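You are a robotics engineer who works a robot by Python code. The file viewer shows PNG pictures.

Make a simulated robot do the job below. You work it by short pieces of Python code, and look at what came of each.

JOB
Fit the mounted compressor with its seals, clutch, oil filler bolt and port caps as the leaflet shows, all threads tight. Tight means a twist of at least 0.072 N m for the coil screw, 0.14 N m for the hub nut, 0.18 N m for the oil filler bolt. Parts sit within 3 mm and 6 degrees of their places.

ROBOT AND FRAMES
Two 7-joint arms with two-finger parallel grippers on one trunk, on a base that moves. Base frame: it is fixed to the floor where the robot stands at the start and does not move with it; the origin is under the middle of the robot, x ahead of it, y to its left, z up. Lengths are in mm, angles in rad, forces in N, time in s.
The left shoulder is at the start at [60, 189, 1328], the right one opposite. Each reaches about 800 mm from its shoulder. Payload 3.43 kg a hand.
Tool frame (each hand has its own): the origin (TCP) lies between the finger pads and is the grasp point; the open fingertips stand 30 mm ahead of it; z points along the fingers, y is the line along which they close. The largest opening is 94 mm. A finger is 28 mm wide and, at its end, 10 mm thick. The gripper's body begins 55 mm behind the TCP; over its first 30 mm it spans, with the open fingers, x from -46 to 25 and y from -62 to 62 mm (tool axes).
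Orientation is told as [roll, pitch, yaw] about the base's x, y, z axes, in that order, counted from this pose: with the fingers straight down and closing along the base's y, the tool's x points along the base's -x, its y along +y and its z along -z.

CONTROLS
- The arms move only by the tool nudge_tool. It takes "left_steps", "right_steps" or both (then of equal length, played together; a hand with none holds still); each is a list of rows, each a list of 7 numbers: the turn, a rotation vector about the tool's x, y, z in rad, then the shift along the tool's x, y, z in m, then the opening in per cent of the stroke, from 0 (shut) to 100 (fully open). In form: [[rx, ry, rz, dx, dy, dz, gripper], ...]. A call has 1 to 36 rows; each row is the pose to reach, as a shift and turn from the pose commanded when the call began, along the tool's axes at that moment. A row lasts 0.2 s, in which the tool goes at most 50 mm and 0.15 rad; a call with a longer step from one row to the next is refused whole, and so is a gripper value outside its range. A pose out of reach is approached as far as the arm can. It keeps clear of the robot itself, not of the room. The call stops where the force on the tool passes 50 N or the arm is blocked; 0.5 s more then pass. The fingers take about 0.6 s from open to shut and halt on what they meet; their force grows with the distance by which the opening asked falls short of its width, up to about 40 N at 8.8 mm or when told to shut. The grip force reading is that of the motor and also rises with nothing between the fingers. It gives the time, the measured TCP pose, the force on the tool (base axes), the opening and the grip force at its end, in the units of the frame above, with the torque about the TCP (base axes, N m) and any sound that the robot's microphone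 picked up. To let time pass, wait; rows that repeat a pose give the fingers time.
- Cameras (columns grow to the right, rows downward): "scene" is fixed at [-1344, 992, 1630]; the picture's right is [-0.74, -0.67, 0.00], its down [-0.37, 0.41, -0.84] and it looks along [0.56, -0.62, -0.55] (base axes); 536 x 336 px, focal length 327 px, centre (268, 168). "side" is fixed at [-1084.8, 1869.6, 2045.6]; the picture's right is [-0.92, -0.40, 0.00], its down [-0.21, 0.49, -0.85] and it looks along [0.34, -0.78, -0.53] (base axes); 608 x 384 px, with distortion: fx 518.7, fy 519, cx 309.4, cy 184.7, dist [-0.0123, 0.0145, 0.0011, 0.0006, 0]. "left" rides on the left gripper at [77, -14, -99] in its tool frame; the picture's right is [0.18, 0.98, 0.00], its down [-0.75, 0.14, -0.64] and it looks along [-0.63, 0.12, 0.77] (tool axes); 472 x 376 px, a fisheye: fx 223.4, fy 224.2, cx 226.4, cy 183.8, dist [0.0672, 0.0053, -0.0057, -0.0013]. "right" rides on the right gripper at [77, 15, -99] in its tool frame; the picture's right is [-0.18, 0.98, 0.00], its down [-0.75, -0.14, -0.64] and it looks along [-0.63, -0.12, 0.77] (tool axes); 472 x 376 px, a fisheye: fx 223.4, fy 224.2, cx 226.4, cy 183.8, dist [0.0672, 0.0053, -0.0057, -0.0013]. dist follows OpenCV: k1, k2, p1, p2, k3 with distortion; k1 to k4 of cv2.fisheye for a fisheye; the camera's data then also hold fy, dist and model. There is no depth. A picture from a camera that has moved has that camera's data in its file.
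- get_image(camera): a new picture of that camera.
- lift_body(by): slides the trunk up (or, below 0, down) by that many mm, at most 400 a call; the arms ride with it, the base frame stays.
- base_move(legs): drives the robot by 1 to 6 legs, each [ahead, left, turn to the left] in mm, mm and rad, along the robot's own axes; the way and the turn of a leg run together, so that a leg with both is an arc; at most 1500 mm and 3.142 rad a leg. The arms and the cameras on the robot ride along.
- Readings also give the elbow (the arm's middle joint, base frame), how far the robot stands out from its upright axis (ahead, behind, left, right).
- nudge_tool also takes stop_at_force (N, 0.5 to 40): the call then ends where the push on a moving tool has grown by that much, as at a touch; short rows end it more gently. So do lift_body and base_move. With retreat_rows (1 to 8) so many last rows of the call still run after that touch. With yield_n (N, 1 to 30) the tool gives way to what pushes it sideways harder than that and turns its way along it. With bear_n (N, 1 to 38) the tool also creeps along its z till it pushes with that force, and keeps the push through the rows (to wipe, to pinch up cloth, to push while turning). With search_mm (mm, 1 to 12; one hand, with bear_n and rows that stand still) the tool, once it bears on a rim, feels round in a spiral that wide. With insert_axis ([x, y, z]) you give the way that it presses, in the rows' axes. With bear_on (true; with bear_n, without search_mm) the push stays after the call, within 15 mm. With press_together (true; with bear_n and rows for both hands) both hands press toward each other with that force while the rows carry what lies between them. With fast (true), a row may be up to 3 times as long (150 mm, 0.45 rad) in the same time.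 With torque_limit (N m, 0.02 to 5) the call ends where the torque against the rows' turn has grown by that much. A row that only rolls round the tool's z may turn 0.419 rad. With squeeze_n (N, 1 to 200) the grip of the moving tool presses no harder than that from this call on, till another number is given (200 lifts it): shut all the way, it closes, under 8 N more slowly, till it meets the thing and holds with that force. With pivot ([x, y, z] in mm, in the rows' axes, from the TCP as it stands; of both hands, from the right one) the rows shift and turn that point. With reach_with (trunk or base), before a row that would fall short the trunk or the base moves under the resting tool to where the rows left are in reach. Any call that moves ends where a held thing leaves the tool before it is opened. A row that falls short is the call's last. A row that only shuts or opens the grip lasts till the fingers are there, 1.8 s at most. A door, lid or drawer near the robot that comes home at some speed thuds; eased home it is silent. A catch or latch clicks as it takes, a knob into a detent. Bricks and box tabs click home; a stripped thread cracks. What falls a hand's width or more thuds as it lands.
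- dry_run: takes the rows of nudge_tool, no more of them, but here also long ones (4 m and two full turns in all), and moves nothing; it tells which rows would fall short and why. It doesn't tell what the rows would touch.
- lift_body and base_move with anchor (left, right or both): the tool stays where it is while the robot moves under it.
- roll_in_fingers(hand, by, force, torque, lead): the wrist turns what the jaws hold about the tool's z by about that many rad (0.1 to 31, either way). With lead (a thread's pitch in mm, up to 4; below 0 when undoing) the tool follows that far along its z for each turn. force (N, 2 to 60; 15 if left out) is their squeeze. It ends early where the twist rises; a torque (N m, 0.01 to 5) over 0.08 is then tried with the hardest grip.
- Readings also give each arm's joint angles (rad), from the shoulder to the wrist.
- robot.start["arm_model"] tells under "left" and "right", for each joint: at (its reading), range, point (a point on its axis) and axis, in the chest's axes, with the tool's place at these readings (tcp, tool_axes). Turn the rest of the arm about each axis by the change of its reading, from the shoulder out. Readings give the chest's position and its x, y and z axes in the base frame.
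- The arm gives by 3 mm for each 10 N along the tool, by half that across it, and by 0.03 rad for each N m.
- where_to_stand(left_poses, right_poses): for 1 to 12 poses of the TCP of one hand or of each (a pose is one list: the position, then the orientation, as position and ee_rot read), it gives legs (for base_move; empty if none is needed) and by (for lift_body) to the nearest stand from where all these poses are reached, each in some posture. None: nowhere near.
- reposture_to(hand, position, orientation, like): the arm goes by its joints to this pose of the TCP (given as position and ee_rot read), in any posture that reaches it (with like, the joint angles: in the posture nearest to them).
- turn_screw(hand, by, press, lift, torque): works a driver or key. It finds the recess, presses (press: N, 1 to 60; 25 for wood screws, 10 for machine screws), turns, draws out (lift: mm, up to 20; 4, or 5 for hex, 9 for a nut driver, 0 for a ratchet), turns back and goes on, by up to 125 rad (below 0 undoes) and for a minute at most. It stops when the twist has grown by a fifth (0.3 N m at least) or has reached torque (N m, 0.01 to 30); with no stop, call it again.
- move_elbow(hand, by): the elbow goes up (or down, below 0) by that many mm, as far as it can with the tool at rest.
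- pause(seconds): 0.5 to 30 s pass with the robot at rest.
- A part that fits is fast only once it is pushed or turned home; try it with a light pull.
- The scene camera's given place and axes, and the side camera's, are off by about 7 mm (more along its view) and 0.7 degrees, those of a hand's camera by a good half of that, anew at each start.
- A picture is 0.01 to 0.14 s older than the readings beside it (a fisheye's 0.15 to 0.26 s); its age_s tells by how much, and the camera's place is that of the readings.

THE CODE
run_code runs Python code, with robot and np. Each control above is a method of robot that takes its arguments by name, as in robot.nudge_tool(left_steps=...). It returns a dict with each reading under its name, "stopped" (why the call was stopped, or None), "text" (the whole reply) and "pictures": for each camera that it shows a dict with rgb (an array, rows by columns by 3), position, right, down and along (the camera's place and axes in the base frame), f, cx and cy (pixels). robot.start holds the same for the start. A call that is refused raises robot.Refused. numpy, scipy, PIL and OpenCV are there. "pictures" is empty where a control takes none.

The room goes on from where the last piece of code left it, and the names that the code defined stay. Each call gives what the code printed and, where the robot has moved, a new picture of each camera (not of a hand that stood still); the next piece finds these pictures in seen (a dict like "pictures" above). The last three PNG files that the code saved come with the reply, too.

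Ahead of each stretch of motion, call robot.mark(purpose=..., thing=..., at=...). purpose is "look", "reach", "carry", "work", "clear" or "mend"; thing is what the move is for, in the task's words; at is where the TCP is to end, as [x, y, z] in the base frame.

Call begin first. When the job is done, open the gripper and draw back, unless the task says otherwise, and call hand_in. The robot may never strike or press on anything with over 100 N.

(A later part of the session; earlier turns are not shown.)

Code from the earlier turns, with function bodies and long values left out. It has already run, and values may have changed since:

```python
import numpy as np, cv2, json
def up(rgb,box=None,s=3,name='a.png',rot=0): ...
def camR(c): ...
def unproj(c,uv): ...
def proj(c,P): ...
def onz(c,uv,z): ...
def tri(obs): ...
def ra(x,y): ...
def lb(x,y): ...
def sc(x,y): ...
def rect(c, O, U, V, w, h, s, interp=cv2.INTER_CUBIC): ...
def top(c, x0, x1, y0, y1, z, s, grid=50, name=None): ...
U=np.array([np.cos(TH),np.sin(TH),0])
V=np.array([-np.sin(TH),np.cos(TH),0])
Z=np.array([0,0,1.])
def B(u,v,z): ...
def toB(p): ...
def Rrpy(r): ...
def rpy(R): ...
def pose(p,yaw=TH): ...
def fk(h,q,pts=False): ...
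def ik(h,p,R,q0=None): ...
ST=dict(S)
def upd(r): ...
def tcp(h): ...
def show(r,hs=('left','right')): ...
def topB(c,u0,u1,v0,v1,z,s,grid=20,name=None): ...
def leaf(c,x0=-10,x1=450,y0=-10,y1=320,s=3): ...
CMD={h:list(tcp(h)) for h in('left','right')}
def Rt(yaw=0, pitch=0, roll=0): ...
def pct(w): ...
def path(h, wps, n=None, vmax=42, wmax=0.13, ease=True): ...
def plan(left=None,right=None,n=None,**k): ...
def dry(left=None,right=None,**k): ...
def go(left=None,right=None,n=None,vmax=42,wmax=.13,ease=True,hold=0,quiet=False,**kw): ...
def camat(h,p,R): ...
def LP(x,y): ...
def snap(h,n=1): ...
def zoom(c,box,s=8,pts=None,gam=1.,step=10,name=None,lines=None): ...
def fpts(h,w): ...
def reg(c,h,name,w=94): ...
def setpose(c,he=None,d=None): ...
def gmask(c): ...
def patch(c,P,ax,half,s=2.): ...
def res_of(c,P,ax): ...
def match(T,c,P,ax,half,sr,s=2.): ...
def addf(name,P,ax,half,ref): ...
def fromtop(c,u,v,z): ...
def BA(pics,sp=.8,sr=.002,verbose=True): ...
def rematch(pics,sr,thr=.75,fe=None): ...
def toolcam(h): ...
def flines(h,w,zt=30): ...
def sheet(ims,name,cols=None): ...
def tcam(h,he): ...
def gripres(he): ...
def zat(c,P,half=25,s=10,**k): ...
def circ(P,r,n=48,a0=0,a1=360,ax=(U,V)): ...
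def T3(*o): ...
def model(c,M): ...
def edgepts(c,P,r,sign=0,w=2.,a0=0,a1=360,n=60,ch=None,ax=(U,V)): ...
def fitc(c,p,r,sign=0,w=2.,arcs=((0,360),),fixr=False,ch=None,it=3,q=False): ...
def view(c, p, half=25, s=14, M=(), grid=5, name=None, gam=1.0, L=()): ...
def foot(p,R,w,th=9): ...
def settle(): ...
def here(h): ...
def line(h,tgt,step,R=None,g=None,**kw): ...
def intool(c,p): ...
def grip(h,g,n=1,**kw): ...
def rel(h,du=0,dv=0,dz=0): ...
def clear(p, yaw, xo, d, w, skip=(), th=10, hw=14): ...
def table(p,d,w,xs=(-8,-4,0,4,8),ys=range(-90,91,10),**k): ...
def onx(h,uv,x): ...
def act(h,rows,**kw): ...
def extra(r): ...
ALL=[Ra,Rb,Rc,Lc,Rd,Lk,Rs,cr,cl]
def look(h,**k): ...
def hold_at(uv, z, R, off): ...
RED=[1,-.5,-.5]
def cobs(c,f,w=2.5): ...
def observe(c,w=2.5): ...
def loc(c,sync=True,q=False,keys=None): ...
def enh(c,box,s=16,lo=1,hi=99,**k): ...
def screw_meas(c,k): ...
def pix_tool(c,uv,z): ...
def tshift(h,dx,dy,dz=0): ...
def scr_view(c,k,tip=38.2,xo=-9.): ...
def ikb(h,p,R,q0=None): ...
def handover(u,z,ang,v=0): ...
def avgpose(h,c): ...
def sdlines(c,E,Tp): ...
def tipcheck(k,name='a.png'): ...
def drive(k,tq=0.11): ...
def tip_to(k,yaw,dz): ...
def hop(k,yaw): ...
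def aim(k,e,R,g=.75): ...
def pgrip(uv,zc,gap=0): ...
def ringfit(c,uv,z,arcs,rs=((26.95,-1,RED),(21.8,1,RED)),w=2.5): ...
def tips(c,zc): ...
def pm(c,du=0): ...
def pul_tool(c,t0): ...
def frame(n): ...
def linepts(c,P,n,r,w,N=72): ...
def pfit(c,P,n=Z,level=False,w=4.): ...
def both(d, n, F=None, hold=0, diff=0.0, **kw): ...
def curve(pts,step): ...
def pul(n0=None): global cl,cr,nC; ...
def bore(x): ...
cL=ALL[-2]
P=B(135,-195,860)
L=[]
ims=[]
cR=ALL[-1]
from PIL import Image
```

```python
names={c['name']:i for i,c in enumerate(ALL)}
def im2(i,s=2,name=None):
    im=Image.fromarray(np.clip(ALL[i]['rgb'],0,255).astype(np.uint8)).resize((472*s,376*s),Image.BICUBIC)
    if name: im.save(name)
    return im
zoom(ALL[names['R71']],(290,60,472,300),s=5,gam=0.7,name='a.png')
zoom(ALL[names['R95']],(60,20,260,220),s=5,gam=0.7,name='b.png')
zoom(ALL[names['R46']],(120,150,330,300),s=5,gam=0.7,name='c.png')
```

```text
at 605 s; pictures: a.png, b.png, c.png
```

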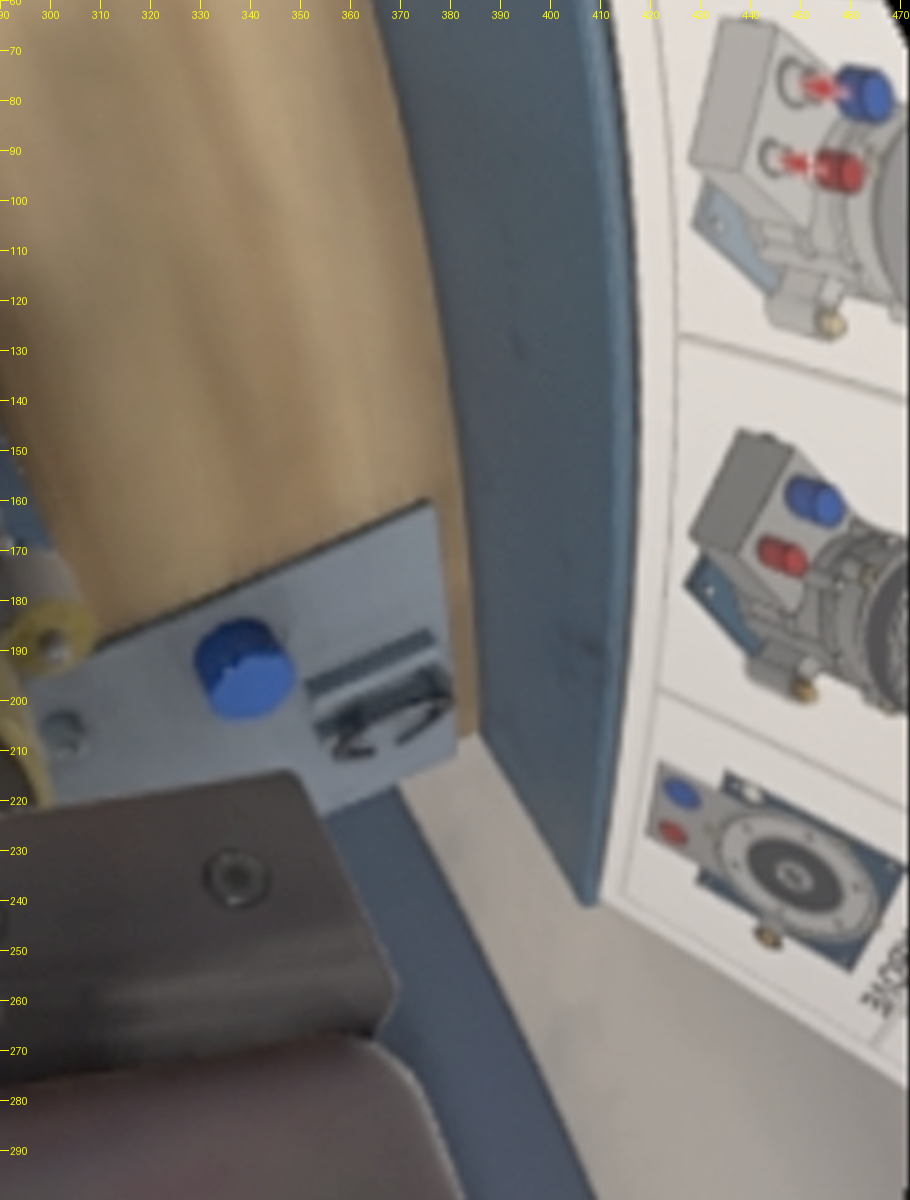

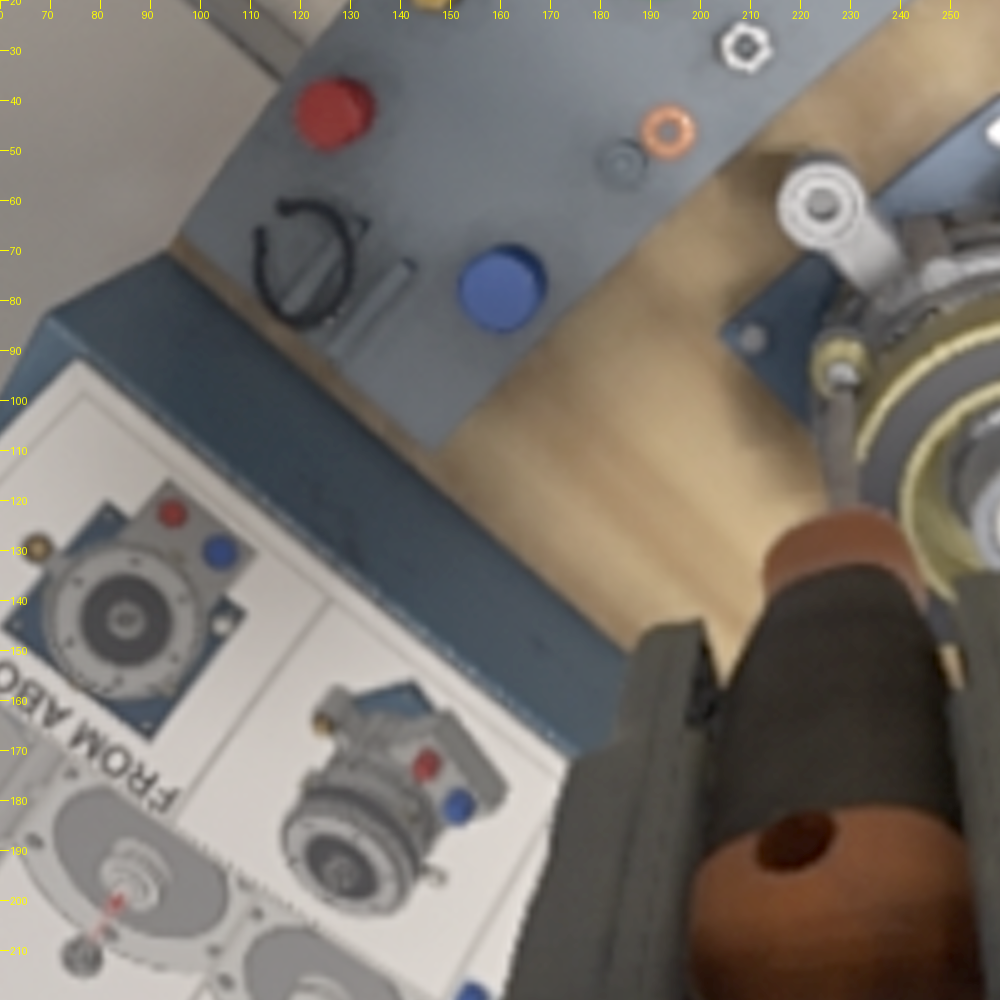

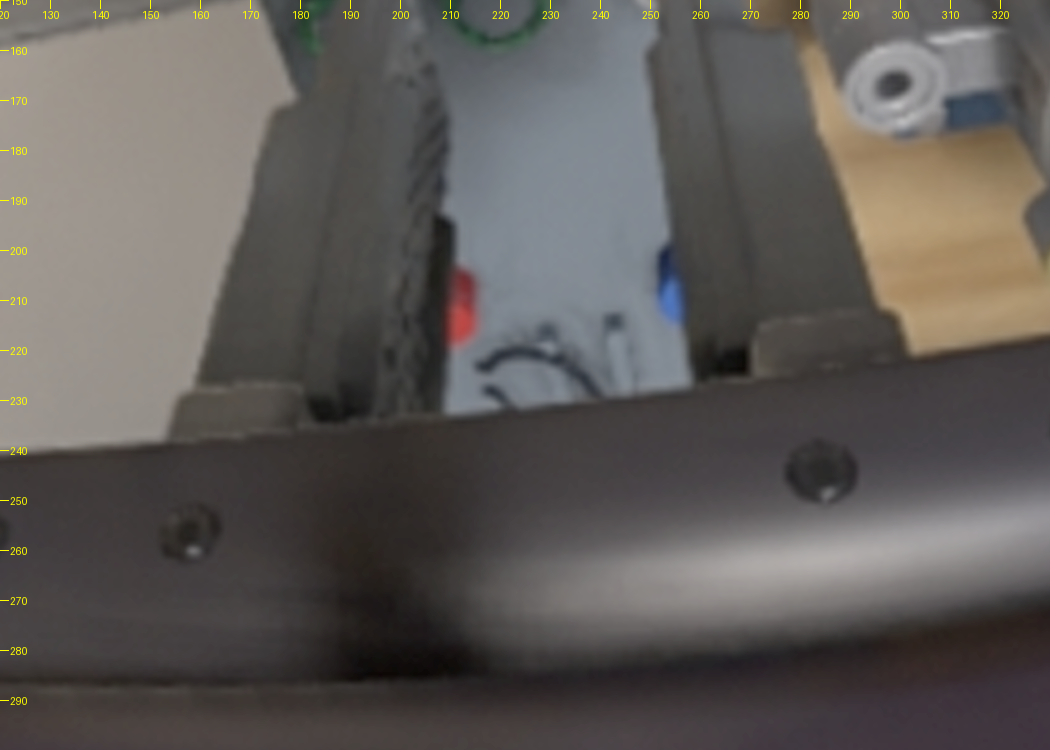

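```python
c71=ALL[names['R71']]; c95=ALL[names['R95']]; c46=ALL[names['R46']]; c143=ALL[-1]
print('bottom',T3((c71,(385.5,206.5)),(c95,(93,70))))
print('top',T3((c71,(406,241)),(c95,(69.5,82.5))))
print('tray corner',T3((c71,(376.5,160.5)),(c95,(146.5,111)),(c143,(64.5,77))))
print('tray corner2',T3((c71,(381.3,211)),(c95,(95.8,67))))
print('lug1',T3((c71,(364.5,211)),(c95,(116.3,61.5)),(c46,(216.3,223.5))))
print('lug2',T3((c71,(369.5,208.3)),(c95,(112,66)),(c46,(217.5,228))))
print('ridge2 front top',T3((c71,(351.7,198.5)),(c95,(140.7,73.5)),(c46,(243,216)),(c143,(73,20))))
```

```text
bottom (array([ 168.38, -238.42,  849.31]), [0.02, 0.02])
top (array([ 167.47, -237.68,  927.54]), [0.25, 0.25])
tray corner (array([ 155.55, -113.02,  853.4 ]), [0.49, 0.46, 0.7])
tray corner2 (array([ 156.04, -235.2 ,  856.52]), [0.01, 0.01])
lug1 (array([ 122.56, -211.91,  856.24]), [1.62, 0.91, 1.05])
lug2 (array([ 133.76, -212.5 ,  856.09]), [0.12, 0.12, 0.14])
ridge2 front top (array([ 105.78, -164.26,  859.49]), [1.04, 0.7, 0.71, 0.32])
at 605 s; pictures: none, as the robot has not moved
```

```python
from scipy.optimize import least_squares, minimize
from scipy.ndimage import map_coordinates, gaussian_filter
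def ringpts(x,r,angs):
    u,v,z,a,b=x[:5]   # a: slope along u, b: slope along v (rad)
    n=np.array([-np.tan(a),-np.tan(b),1.]); n/=np.linalg.norm(n)
    e1=np.array([1.,0,0]); e1-=n*(e1@n); e1/=np.linalg.norm(e1); e2=np.cross(n,e1)
    Q=np.array([u,v,z])+r*(np.cos(angs)[:,None]*e1+np.sin(angs)[:,None]*e2)
    return np.array([B(*q) for q in Q])
x0=np.array([131,-194,860.5,0,0.22])
A=np.radians(np.arange(-75,240,5))
ims=[]
for nm in ['R95','R71','R46','R13','R101','R143']:
    c=ALL[names[nm]]
    pts=np.array(proj(c,ringpts(x0,18.5,A)))
    m=np.array(proj(c,B(131,-194,860.5))).ravel()
    hw=20 if nm not in('R13','R143') else 30
    box=(int(max(0,m[0]-hw)),int(max(0,m[1]-hw)),int(max(0,m[0]-hw))+2*hw,int(max(0,m[1]-hw))+2*hw)
    ims.append(zoom(c,box,s=int(200/hw),pts=pts,gam=0.7))
sheet(ims,'a.png',cols=3)
```

```text
at 605 s; pictures: a.png
```

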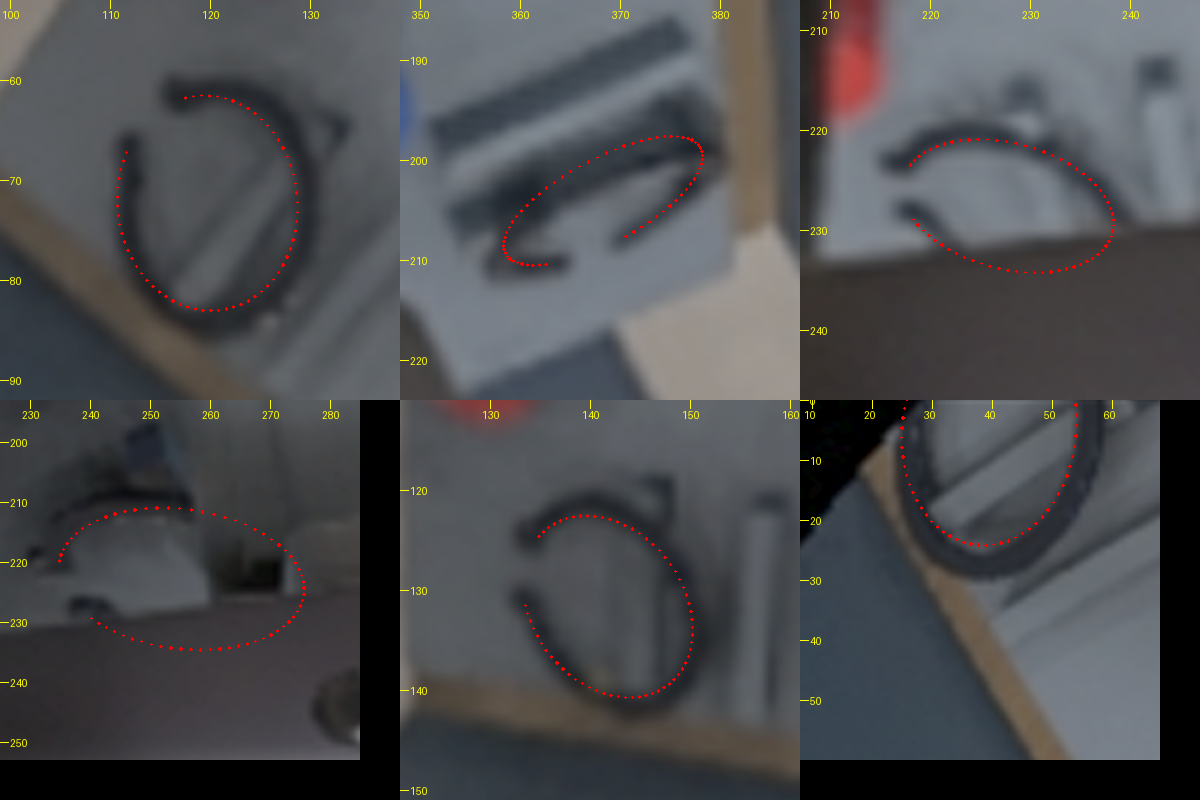

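```python
use={'R95':(-70,235),'R93':(-70,235),'R101':(-70,235),'R143':(-10,140),'R46':(100,235),'R13':(170,230),'R71':(-70,-10)}
G={nm:gaussian_filter(ALL[names[nm]]['rgb'].astype(float).mean(2),0.6) for nm in use}
def cost(x):
    s=0
    for nm,(a0,a1) in use.items():
        c=ALL[names[nm]]
        P=np.array(proj(c,ringpts(x,x[5],np.radians(np.arange(a0,a1,5)))))
        s+=np.log(map_coordinates(G[nm],[P[:,1],P[:,0]],order=1,mode='nearest')).mean()
    return s
best=None
for z in (860,862):
    r=minimize(cost,np.array([130.5,-193.5,z,0,0.24,19.8]),method='Nelder-Mead',options=dict(initial_simplex=np.array([130.5,-193.5,z,0,0.24,19.8])+np.vstack([np.zeros(6),np.diag([1,1,1,.05,.05,.7])]),maxiter=1500,xatol=.01,fatol=1e-4))
    print(r.x,r.fun,np.degrees(r.x[3:5]))
    if best is None or r.fun<best.fun: best=r
SR=best.x
ims=[]
for nm in ['R95','R71','R46','R13','R101','R143']:
    c=ALL[names[nm]]
    pts=np.array(proj(c,ringpts(SR,SR[5],A)))
    m=np.array(proj(c,B(131,-194,860.5))).ravel()
    hw=20 if nm not in('R13','R143') else 30
    box=(int(max(0,m[0]-hw)),int(max(0,m[1]-hw)),int(max(0,m[0]-hw))+2*hw,int(max(0,m[1]-hw))+2*hw)
    ims.append(zoom(c,box,s=int(200/hw),pts=pts,gam=0.7))
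sheet(ims,'a.png',cols=3)
```

```text
[ 129.03 -192.11  862.32    0.07    0.42   19.8 ] 22.777923280011276 [ 4.16 24.12]
[ 129.02 -192.1   862.33    0.07    0.42   19.79] 22.777945180673086 [ 4.15 24.12]
at 605 s; pictures: a.png
```

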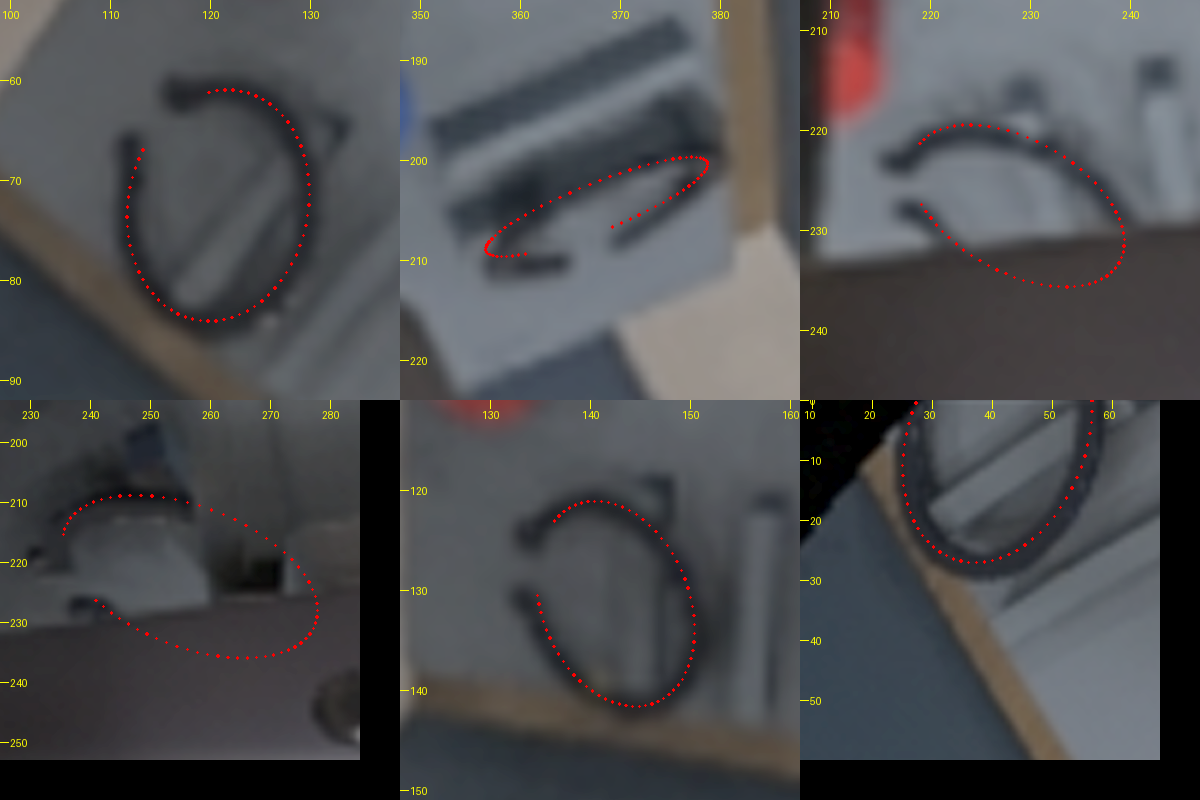

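```python
def Bv(d): return d[0]*U+d[1]*V+d[2]*Z
def ringR(psi,tilt,match,au=0):
    n=np.array([-np.tan(np.radians(au)),-np.tan(np.radians(tilt)),1.]); n/=np.linalg.norm(n)
    h=np.array([np.cos(np.radians(psi)),np.sin(np.radians(psi)),0])
    y=h-np.array([0,0,1.])*(h@n)/n[2]; y/=np.linalg.norm(y)
    z0=np.array([0,0,1.])-y*y[2]; z0/=np.linalg.norm(z0)
    zz=(1-match)*z0+match*n; zz/=np.linalg.norm(zz)
    z=-zz; x=np.cross(y,z)
    return np.stack([Bv(x),Bv(y),Bv(z)],1)
RS=ringR(40,15,0.5)
print(np.round(RS,3)); print(np.round(Rt(-50),3))
ringC=B(130,-193.5,861)
pS=ringC-RS@np.array([-7,0,30.])
hS=pS-RS[:,2]*38
print(toB(pS),toB(hS))
pl,Rl=CMD['left']; pr,Rr=CMD['right']
LW=[(pl+V*13+Z*2,Rl,100),(pl+V*35+Z*35,Rl,100),(B(-60,140,1035),Rt(-45,7),100),(B(-105,155,1010),Rt(0),100)]
RW=[(pr-V*13+Z*2,Rr,100),(pr-V*35+Z*35,Rr,100),(B(55,-165,1015),Rt(15,7),80),(hS,RS,pct(52))]
print(dry(left=LW,right=RW))
print(ST['left']['text'][-700:] if 'left' in ST and isinstance(ST['left'],dict) and 'text' in ST['left'] else list(ST.keys()))
```

```text
[[-0.81  0.59  0.02]
 [ 0.58  0.79  0.2 ]
 [ 0.1   0.17 -0.98]]
[[-0.8  0.6  0. ]
 [ 0.6  0.8  0. ]
 [ 0.   0.  -1. ]]
[ 123.47 -193.79  891.1 ] [ 120.99 -200.81  928.37]
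21 rows; every row is in reach
None
['stopped', 'text', 'time', 'left_position', 'left_ee_rot', 'left_ft_force', 'left_torque', 'left_grip_width', 'left_grip_force', 'left_joint angles', 'left_elbow', 'right_position', 'right_ee_rot', 'right_ft_force', 'right_torque', 'right_grip_width', 'right_grip_force', 'right_joint angles', 'right_elbow', 'trunk travel left (down, up)', 'robot x, y, heading', 'stands out', 'chest position', 'chest axes', 'pictures', 'arm_model', "left joints allow a turn about the tool's z of", "right joints allow a turn about the tool's z of", 'left_mean force', 'right_mean force', 'stopped in row 9 (right hand)', 'stopped in row 3 (right hand)', 'the right tool went since the first touch', 'stopped in row 4 (right hand)', 'stopped in row 9 (left hand)', 'stopped in row 6 (right hand)', 'stopped in row 7 (right hand)', 'turned', 'stopped in row 17 (right hand)', 'stopped in row 7 (left hand)']
at 605 s; pictures: scene, side
```

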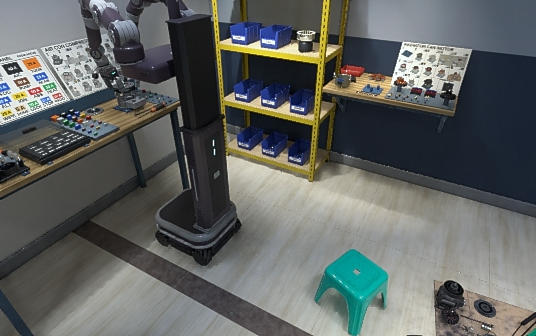

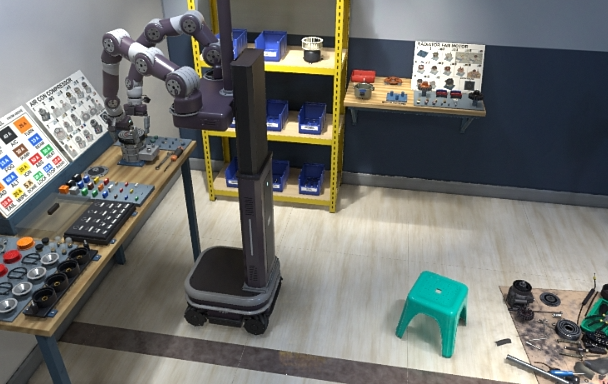

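```python
robot.mark(purpose='clear',thing='pulley',at=list(pr-V*35+Z*38))
LW=[(pl+V*13+Z*3,Rl,100),(pl+V*35+Z*38,Rl,100)]
RW=[(pr-V*13+Z*3,Rr,100),(pr-V*35+Z*38,Rr,100)]
r=go(left=LW,right=RW,n=7)
```

```text
left meas-target [ 3.63 -4.42 -2.9 ]
right meas-target [ 0.38  7.47 -3.4 ]
t 607.6 stopped: None
left B [ -12.38   81.53 1032.4 ] rpy [-0.002, -0.261, -1.338] F [0.2, -0.1, 0.5] T [0.02, 0.02, -0.02] w 93.9 gf 0.0
right B [ -16.15  -88.76 1029.2 ] rpy [0.001, -0.264, 1.804] F [-0.4, -0.2, -0.8] T [-0.02, 0.0, -0.01] w 92.4 gf 0.0
at 608 s; pictures: scene, right, left, side
```

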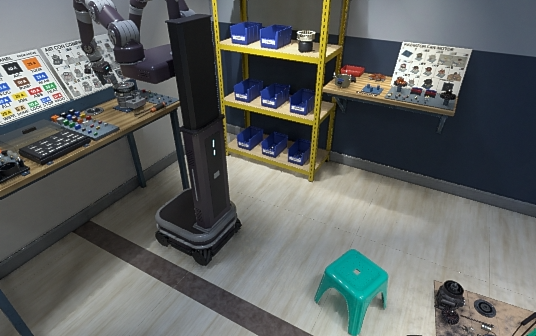

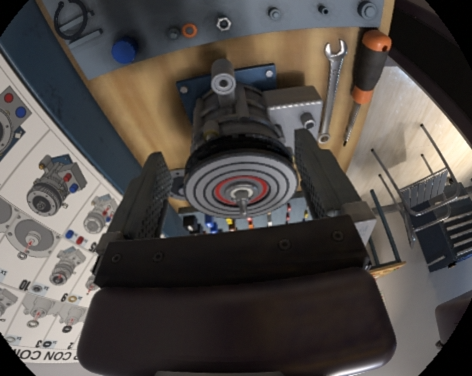

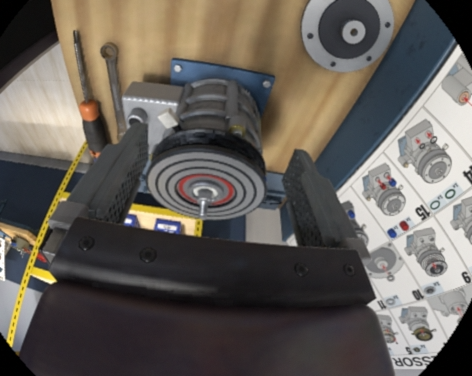

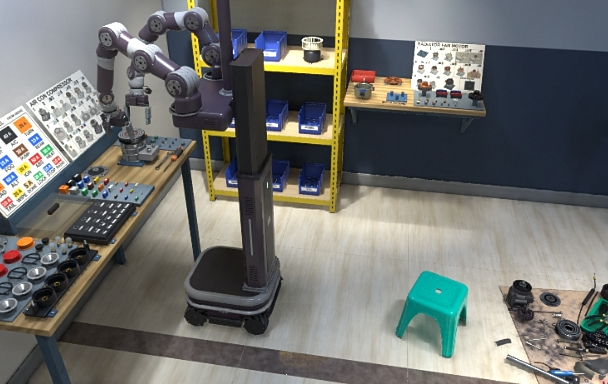

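```python
cl=look('left'); cr=look('right')
print(toB(CMD['left'][0]),toB(CMD['right'][0]))
hS=pS-RS[:,2]*36-U*5
robot.mark(purpose='reach',thing='snap ring',at=list(hS))
LW=[(B(-55,140,1035),Rt(-45,7),100),(B(-105,155,1010),Rt(0),100)]
RW=[(B(50,-165,1015),Rt(15,7),80),(hS,RS,pct(52))]
r=go(left=LW,right=RW)
settle()
cr=look('right'); cl=look('left')
im2(len(ALL)-2,2,'a.png')
```

```text
L144 tcp [ -15.37   81.23 1031.98] tilt [ -0.13 -14.89 -89.95] vs cmd [-2.99 -0.3  -0.42]
R145 tcp [ -15.09  -89.5  1030.7 ] tilt [  0.04 -15.06  90.  ] vs cmd [ 1.07 -0.73  1.5 ]
[ -15.37   81.23 1031.98] [ -15.09  -89.5  1030.7 ]
left meas-target [-0.21 -4.97  0.5 ]
right meas-target [-1.39 -1.88 -0.51]
t 611.9 stopped: None
left B [-105.21  150.03 1010.5 ] rpy [-0.002, 0.001, 0.236] F [-0.3, -0.6, 0.6] T [0.04, 0.02, 0.02] w 93.9 gf 0.0
right B [ 114.73 -202.32  925.9 ] rpy [0.171, 0.098, -0.621] F [-0.6, 0.0, 0.3] T [-0.01, -0.04, -0.01] w 52.3 gf 0.1
R146 tcp [ 114.94 -201.27  924.67] tilt [  9.73   5.67 -48.97] vs cmd [-1.18 -0.82 -1.73]
L147 tcp [-106.15  151.55 1009.74] tilt [-0.17  0.16  0.14] vs cmd [-1.15 -3.45 -0.26]
at 612 s; pictures: scene, right, left, side, a.png
```

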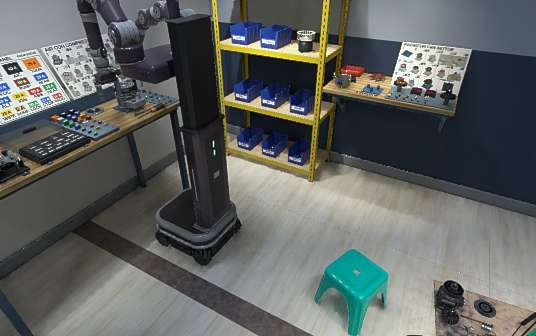

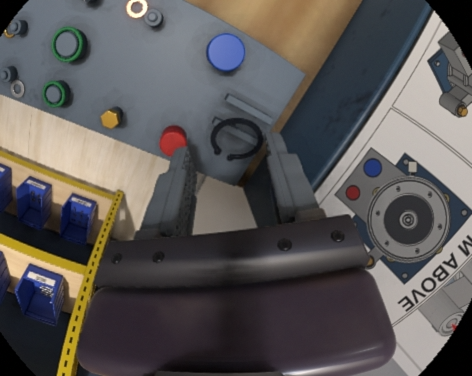

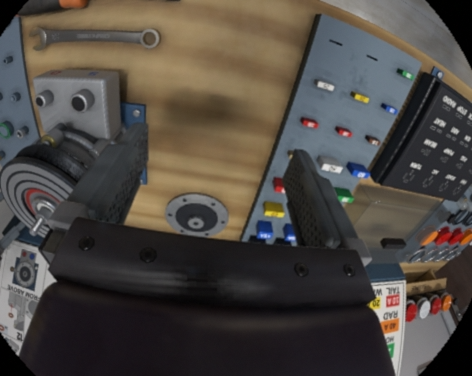

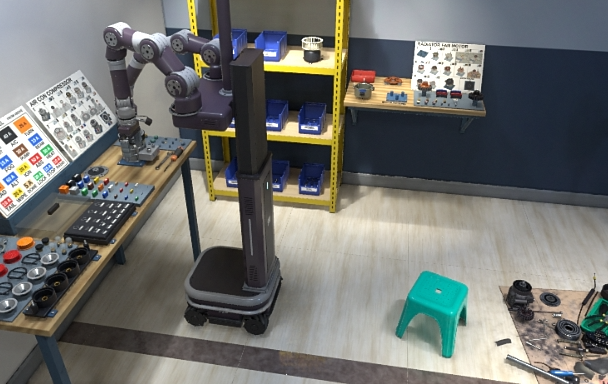

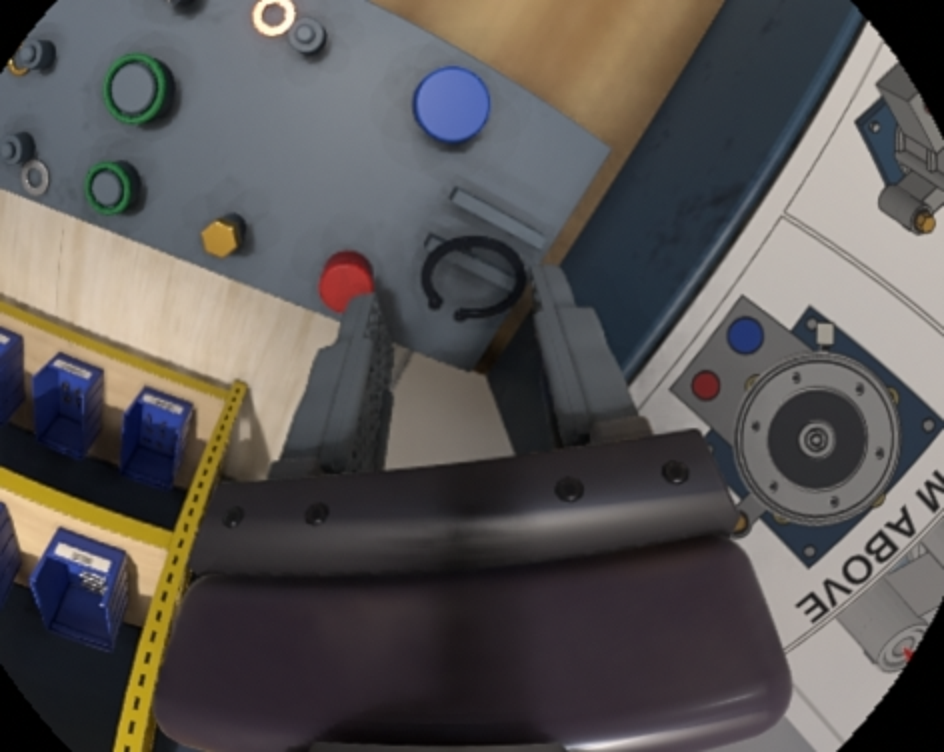

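```python
zoom(cr,(195,85,285,175),s=12,gam=0.65,name='a.png')
zoom(cr,(330,135,472,295),s=7,gam=1,name='b.png')
```

```text
at 612 s; pictures: a.png, b.png
```

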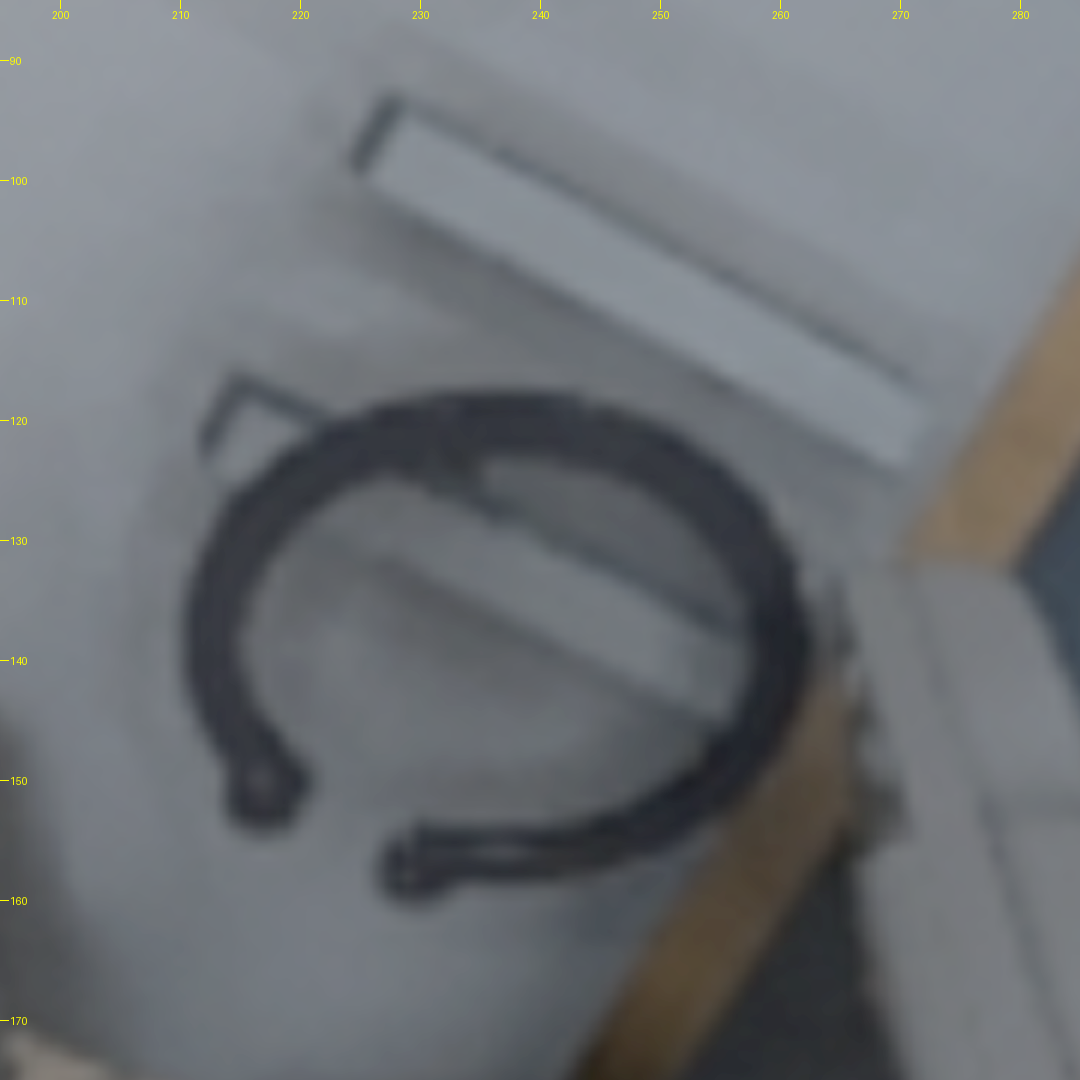

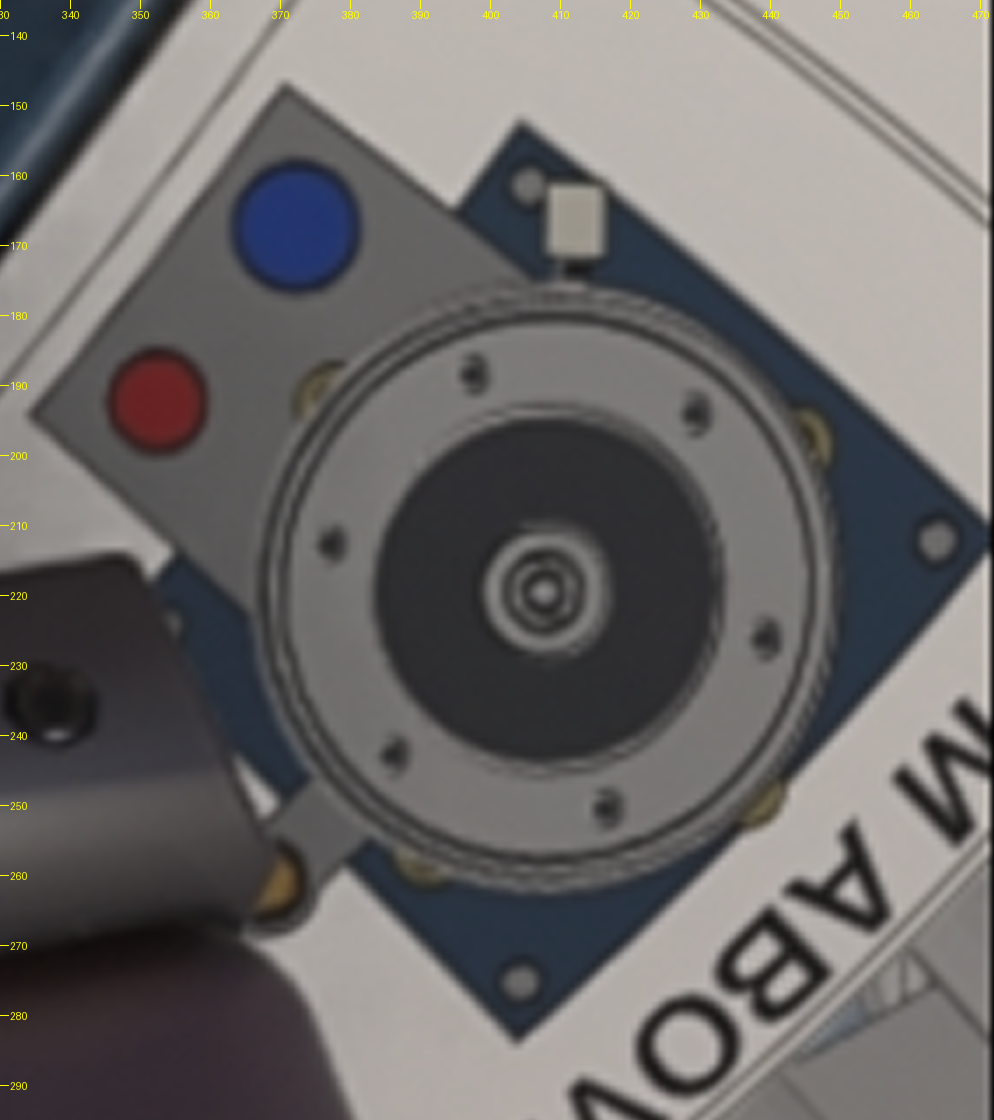

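```python
cr0=dict(cr)
loc(cr,sync=False)
def frameR(a,b):
    n=np.array([-np.tan(a),-np.tan(b),1.]); n/=np.linalg.norm(n)
    e1=np.array([1.,0,0]); e1-=n*(e1@n); e1/=np.linalg.norm(e1); return e1,np.cross(n,e1),n
def ringsil(c,x,angs):
    # x: u,v,z(bottom centre),a,b,ri,ro,t  -> outer & inner silhouette points (px)
    e1,e2,n=frameR(x[3],x[4]); C=np.array(x[:3]); cam=toB(c['position'])
    rad=np.cos(angs)[:,None]*e1+np.sin(angs)[:,None]*e2
    out=[]
    for r,sg in((x[6],1),(x[5],-1)):
        Q=C+r*rad
        vis=((cam-Q)*rad).sum(1)*sg>0
        Q=Q+np.where(vis,0,x[7])[:,None]*n
        out.append(np.array(proj(c,np.array([B(*q) for q in Q]))))
    return out
def edgefit(c,x,angs,w=2.5):
    g=np.log(gaussian_filter(c['rgb'].astype(float).mean(2),0.4)+3)
    g=gaussian_filter(c['rgb'].astype(float).mean(2),0.4)
    O,I=ringsil(c,x,angs); N=O-I; N/=np.linalg.norm(N,axis=1)[:,None]
    res=[]
    for P,sg in((O,1),(I,-1)):
        T=np.gradient(P,axis=0); NN=np.stack([T[:,1],-T[:,0]],1); NN/=np.linalg.norm(NN,axis=1)[:,None]
        NN*=np.sign((NN*N).sum(1))[:,None]*sg
        s=np.linspace(-w,w,41)
        S=P[:,None,:]+s[None,:,None]*NN[:,None,:]
        v=map_coordinates(g,[S[...,1],S[...,0]],order=3,mode='nearest')
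        d=np.gradient(v,axis=1); k=d.argmax(1)
        res.append((P+s[k][:,None]*NN,NN,d.max(1)))
    return res
angs=np.radians(np.arange(-62,232,4.))
x=np.array([130,-193.5,861,0,0.26,18,22,1.8])
for it in range(4):
    E=edgefit(cr,x,angs,3 if it==0 else 1.8)
    def res(x):
        O,I=ringsil(cr,x,angs)
        r=[((O-E[0][0])*E[0][1]).sum(1),((I-E[1][0])*E[1][1]).sum(1)]
        r.append([(x[2]-23.0*np.sin(x[4])-855.3)*5, x[3]*10])
        return np.concatenate(r)
    x=least_squares(res,x,loss='soft_l1',f_scale=0.2).x
    print(x,np.degrees(x[3:5]),np.median(abs(res(x))))
O,I=ringsil(cr,x,angs)
zoom(cr,(195,85,285,175),s=12,gam=0.65,name='a.png',pts=np.vstack([O,I]))
for z in (860,861,862):
  print(z,[np.round(toB(onz(cr,p,z))[:2],1) if np.linalg.norm(onz(cr,p,z)[:2])>400 else np.round(onz(cr,p,z)[:2],1) for p in [(228.8,94.2),(225.7,100),(272.5,119),(270,124),(215.5,118),(212.8,124),(256,138.5),(255,145.5)]])
print([np.round(onz(cr,p,856.8),1) for p in [(217,150.3),(229.5,157)]])
SR=x.copy()
```

```text
loc: too few ['oS']
[ 127.77 -191.21  862.24    0.01    0.31   17.5    22.      1.33] [ 0.76 17.56] 0.22443632965227311
[ 126.72 -190.07  864.05   -0.01    0.39   17.73   21.94    1.93] [-0.43 22.35] 0.10755580990033767
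[ 126.74 -190.09  864.02   -0.01    0.39   17.74   21.94    1.91] [-0.43 22.29] 0.09716936402771811
[ 126.74 -190.09  864.02   -0.01    0.39   17.74   21.95    1.9 ] [-0.41 22.28] 0.09447671718039755
860 [array([[ 103.4, -161. ,  860. ]]), array([[ 103.5, -166.2,  860. ]]), array([[ 147., -161.,  860.]]), array([[ 147.6, -165.8,  860. ]]), array([[ 103.4, -183. ,  860. ]]), array([[ 103.8, -188.5,  860. ]]), array([[ 143.7, -182.9,  860. ]]), array([[ 146.5, -188.9,  860. ]])]
861 [array([[ 103.2, -160.9,  861. ]]), array([[ 103.3, -166.1,  861. ]]), array([[ 146.6, -160.9,  861. ]]), array([[ 147.1, -165.7,  861. ]]), array([[ 103.2, -182.8,  861. ]]), array([[ 103.6, -188.3,  861. ]]), array([[ 143.3, -182.7,  861. ]]), array([[ 146.1, -188.7,  861. ]])]
862 [array([[ 103. , -160.8,  862. ]]), array([[ 103.1, -166. ,  862. ]]), array([[ 146.1, -160.8,  862. ]]), array([[ 146.6, -165.6,  862. ]]), array([[ 102.9, -182.6,  862. ]]), array([[ 103.4, -188. ,  862. ]]), array([[ 142.8, -182.5,  862. ]]), array([[ 145.6, -188.4,  862. ]])]
[array([[699.1,  39.1, 856.8]]), array([[712.4,  41.3, 856.8]])]
at 612 s; pictures: a.png
```

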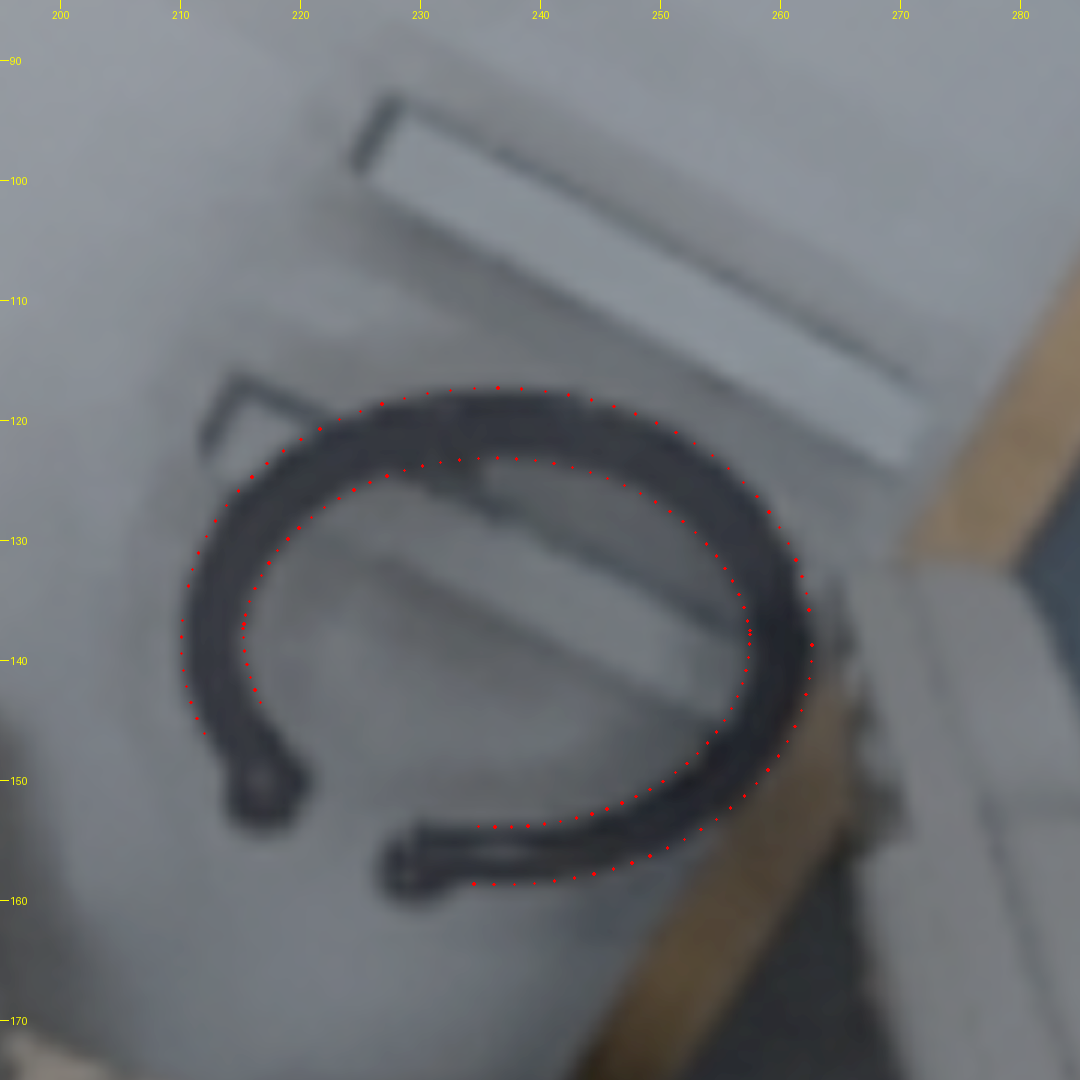

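```python
def oB(c,uv,z): return np.round(toB(onz(c,uv,z))[0],1)
print('wall foot',oB(cr,(283,125),848.5),oB(cr,(360,1),848.5))
red=fitc(cr,(79,-213,873),10.5,sign=-1,ch=RED,arcs=((-60,200),))
RS=ringR(33,22.3,0.7)
ringC=B(*SR[:3])
pS=ringC-RS@np.array([-7,0,30.])
def tp(p,R,q): return np.round(toB(p+R@np.array(q,float)),1)
w=24.3
for nm,q in [('low corner',(-13.5,-w-9.5,30)),('low outer long',(13.5,-w-9.5,30)),('back tip',(-13.5,w+9.5,30)),('back step',(-14,w+14,4)),('back top',(-14,w+14,-40)),('knuckle',(-14,w+22,-45)),('body',(-46,62,-55)),('body2',(25,62,-55))]:
    P=tp(pS,RS,q); print(nm,P,'leaflet gap',round(188+0.556*(P[2]-919)-P[0],1))
print(toB(pS), intool(cr,toB(ringC)) )
```

```text
wall foot [ 165.  -161.6  848.5] [163.4 -21.7 848.5]
circle [  79.63 -213.    873.  ] r 10.50 n 52 mad 0.09
low corner [ 102.8 -213.2  855.2] leaflet gap 49.7
low outer long [  87.3 -191.9  861.2] leaflet gap 68.6
back tip [ 158.1 -177.3  870. ] leaflet gap 2.7
back step [ 160.6 -183.2  895.6] leaflet gap 14.4
back top [ 158.2 -196.6  937.4] leaflet gap 40.0
knuckle [ 164.5 -193.9  943.9] leaflet gap 37.3
body [ 195.1 -213.9  949.8] leaflet gap 10.0
body2 [ 154.5 -157.7  965.4] leaflet gap 59.3
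[ 121.07 -193.7   894.09] [-5.31  5.79 62.3 ]
at 612 s; pictures: none, as the robot has not moved
```

```python
robot.mark(purpose='reach',thing='snap ring',at=list(pS))
r=go(right=[(pS-RS[:,2]*11-U*0.5,RS,pct(49))],n=6)
settle()
cr=look('right')
def fitring(c,x,tie=True):
    x=x.copy()
    for it in range(4):
        E=edgefit(c,x,angs,3.5 if it==0 else 1.8)
        def res(y):
            xx=np.r_[y,SR[5:]]
            O,I=ringsil(c,xx,angs)
            r=[((O-E[0][0])*E[0][1]).sum(1),((I-E[1][0])*E[1][1]).sum(1)]
            return np.concatenate(r)
        y=least_squares(res,x[:5],loss='soft_l1',f_scale=0.2).x
        x=np.r_[y,SR[5:]]
    e1,e2,n=frameR(x[3],x[4])
    print('ring',np.round(x[:3],2),'tilt',np.round(np.degrees(x[3:5]),1),'mad %.2f'%np.median(abs(res(y))),'in tool',np.round(intool(c,x[:3]),2),'normal in tool',np.round(c['tR'].T@Bv(n),3))
    return x
x=fitring(cr,SR)
O,I=ringsil(cr,x,angs)
zoom(cr,(175,115,305,225),s=8,gam=0.65,name='a.png',pts=np.vstack([O,I]))
print('wall foot',oB(cr,(283,125),848.5))
```

```text
right meas-target [0.13 0.45 1.95]
t 614.1 stopped: None
right B [ 120.09 -196.6   906.5 ] rpy [0.223, 0.222, -0.713] F [0.2, 0.0, -0.3] T [0.0, 0.0, -0.04] w 49.6 gf 0.0
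R148 tcp [ 120.03 -195.18  904.8 ] tilt [ 12.9   12.88 -54.21] vs cmd [0.07 1.87 0.26]
ring [ 127.1  -189.05  864.56] tilt [-0.4 22.1] mad 0.10 in tool [-8.15  0.28 40.51] normal in tool [-0.09  0.01 -1.  ]
wall foot [ 163.8 -150.8  848.5]
at 615 s; pictures: scene, right, side, a.png
```

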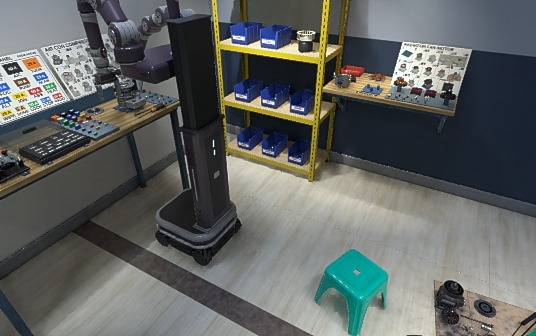

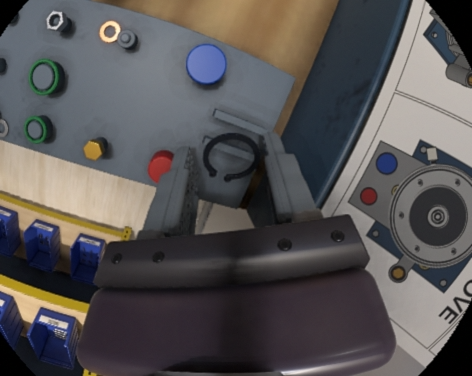

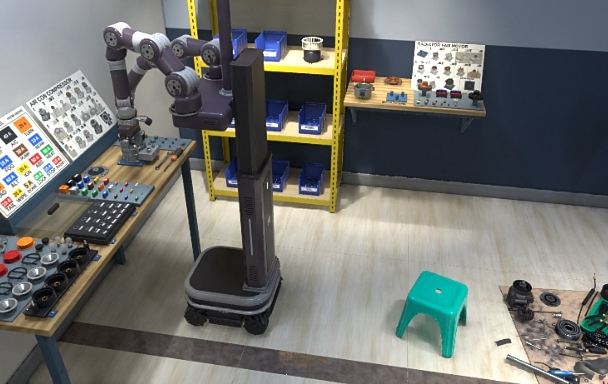

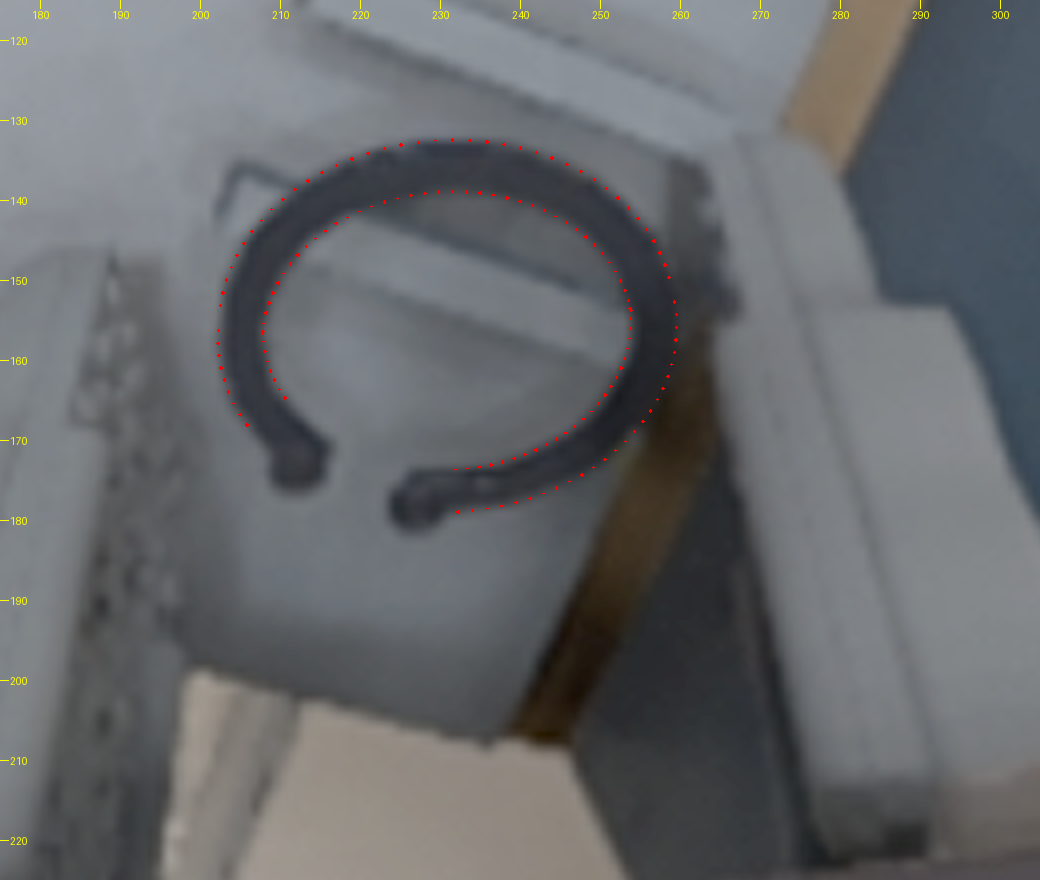

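```python
g=pct(49)
rows=[[0,0,0,-0.8e-3*min(1,k/3),0.2e-3*min(1,k/3),z*1e-3,g] for k,z in enumerate([3,6,8,9.5,10.5,11.5,12.2],1)]
r=act('right',rows,stop_at_force=2)
settle()
cr=look('right')
x=fitring(cr,x)
O,I=ringsil(cr,x,angs)
zoom(cr,(165,115,305,225),s=8,gam=0.65,name='a.png',pts=np.vstack([O,I]))
print(ST['right_mean force'])
```

```text
t 616.8 stopped: stopped in row 7 (right hand): the force on the tool changed by as much as was asked; the commanded pose now lies on the row's line, as far along as the tool got
right B [ 121.28 -192.46  895.1 ] rpy [0.225, 0.222, -0.714] F [-0.4, -0.5, 0.6] T [0.01, -0.01, -0.03] w 49.6 gf 0.1
R149 tcp [ 121.39 -194.14  894.08] tilt [ 12.85  12.78 -54.2 ] vs cmd [ 0.12 -1.68 -1.02]
ring [ 127.19 -191.37  862.93] tilt [-0.2 21. ] mad 0.10 in tool [-8.01 -0.54 30.78] normal in tool [-0.08  0.02 -1.  ]
[0.04, 0.53, 0.96]
at 617 s; pictures: scene, right, side, a.png
```

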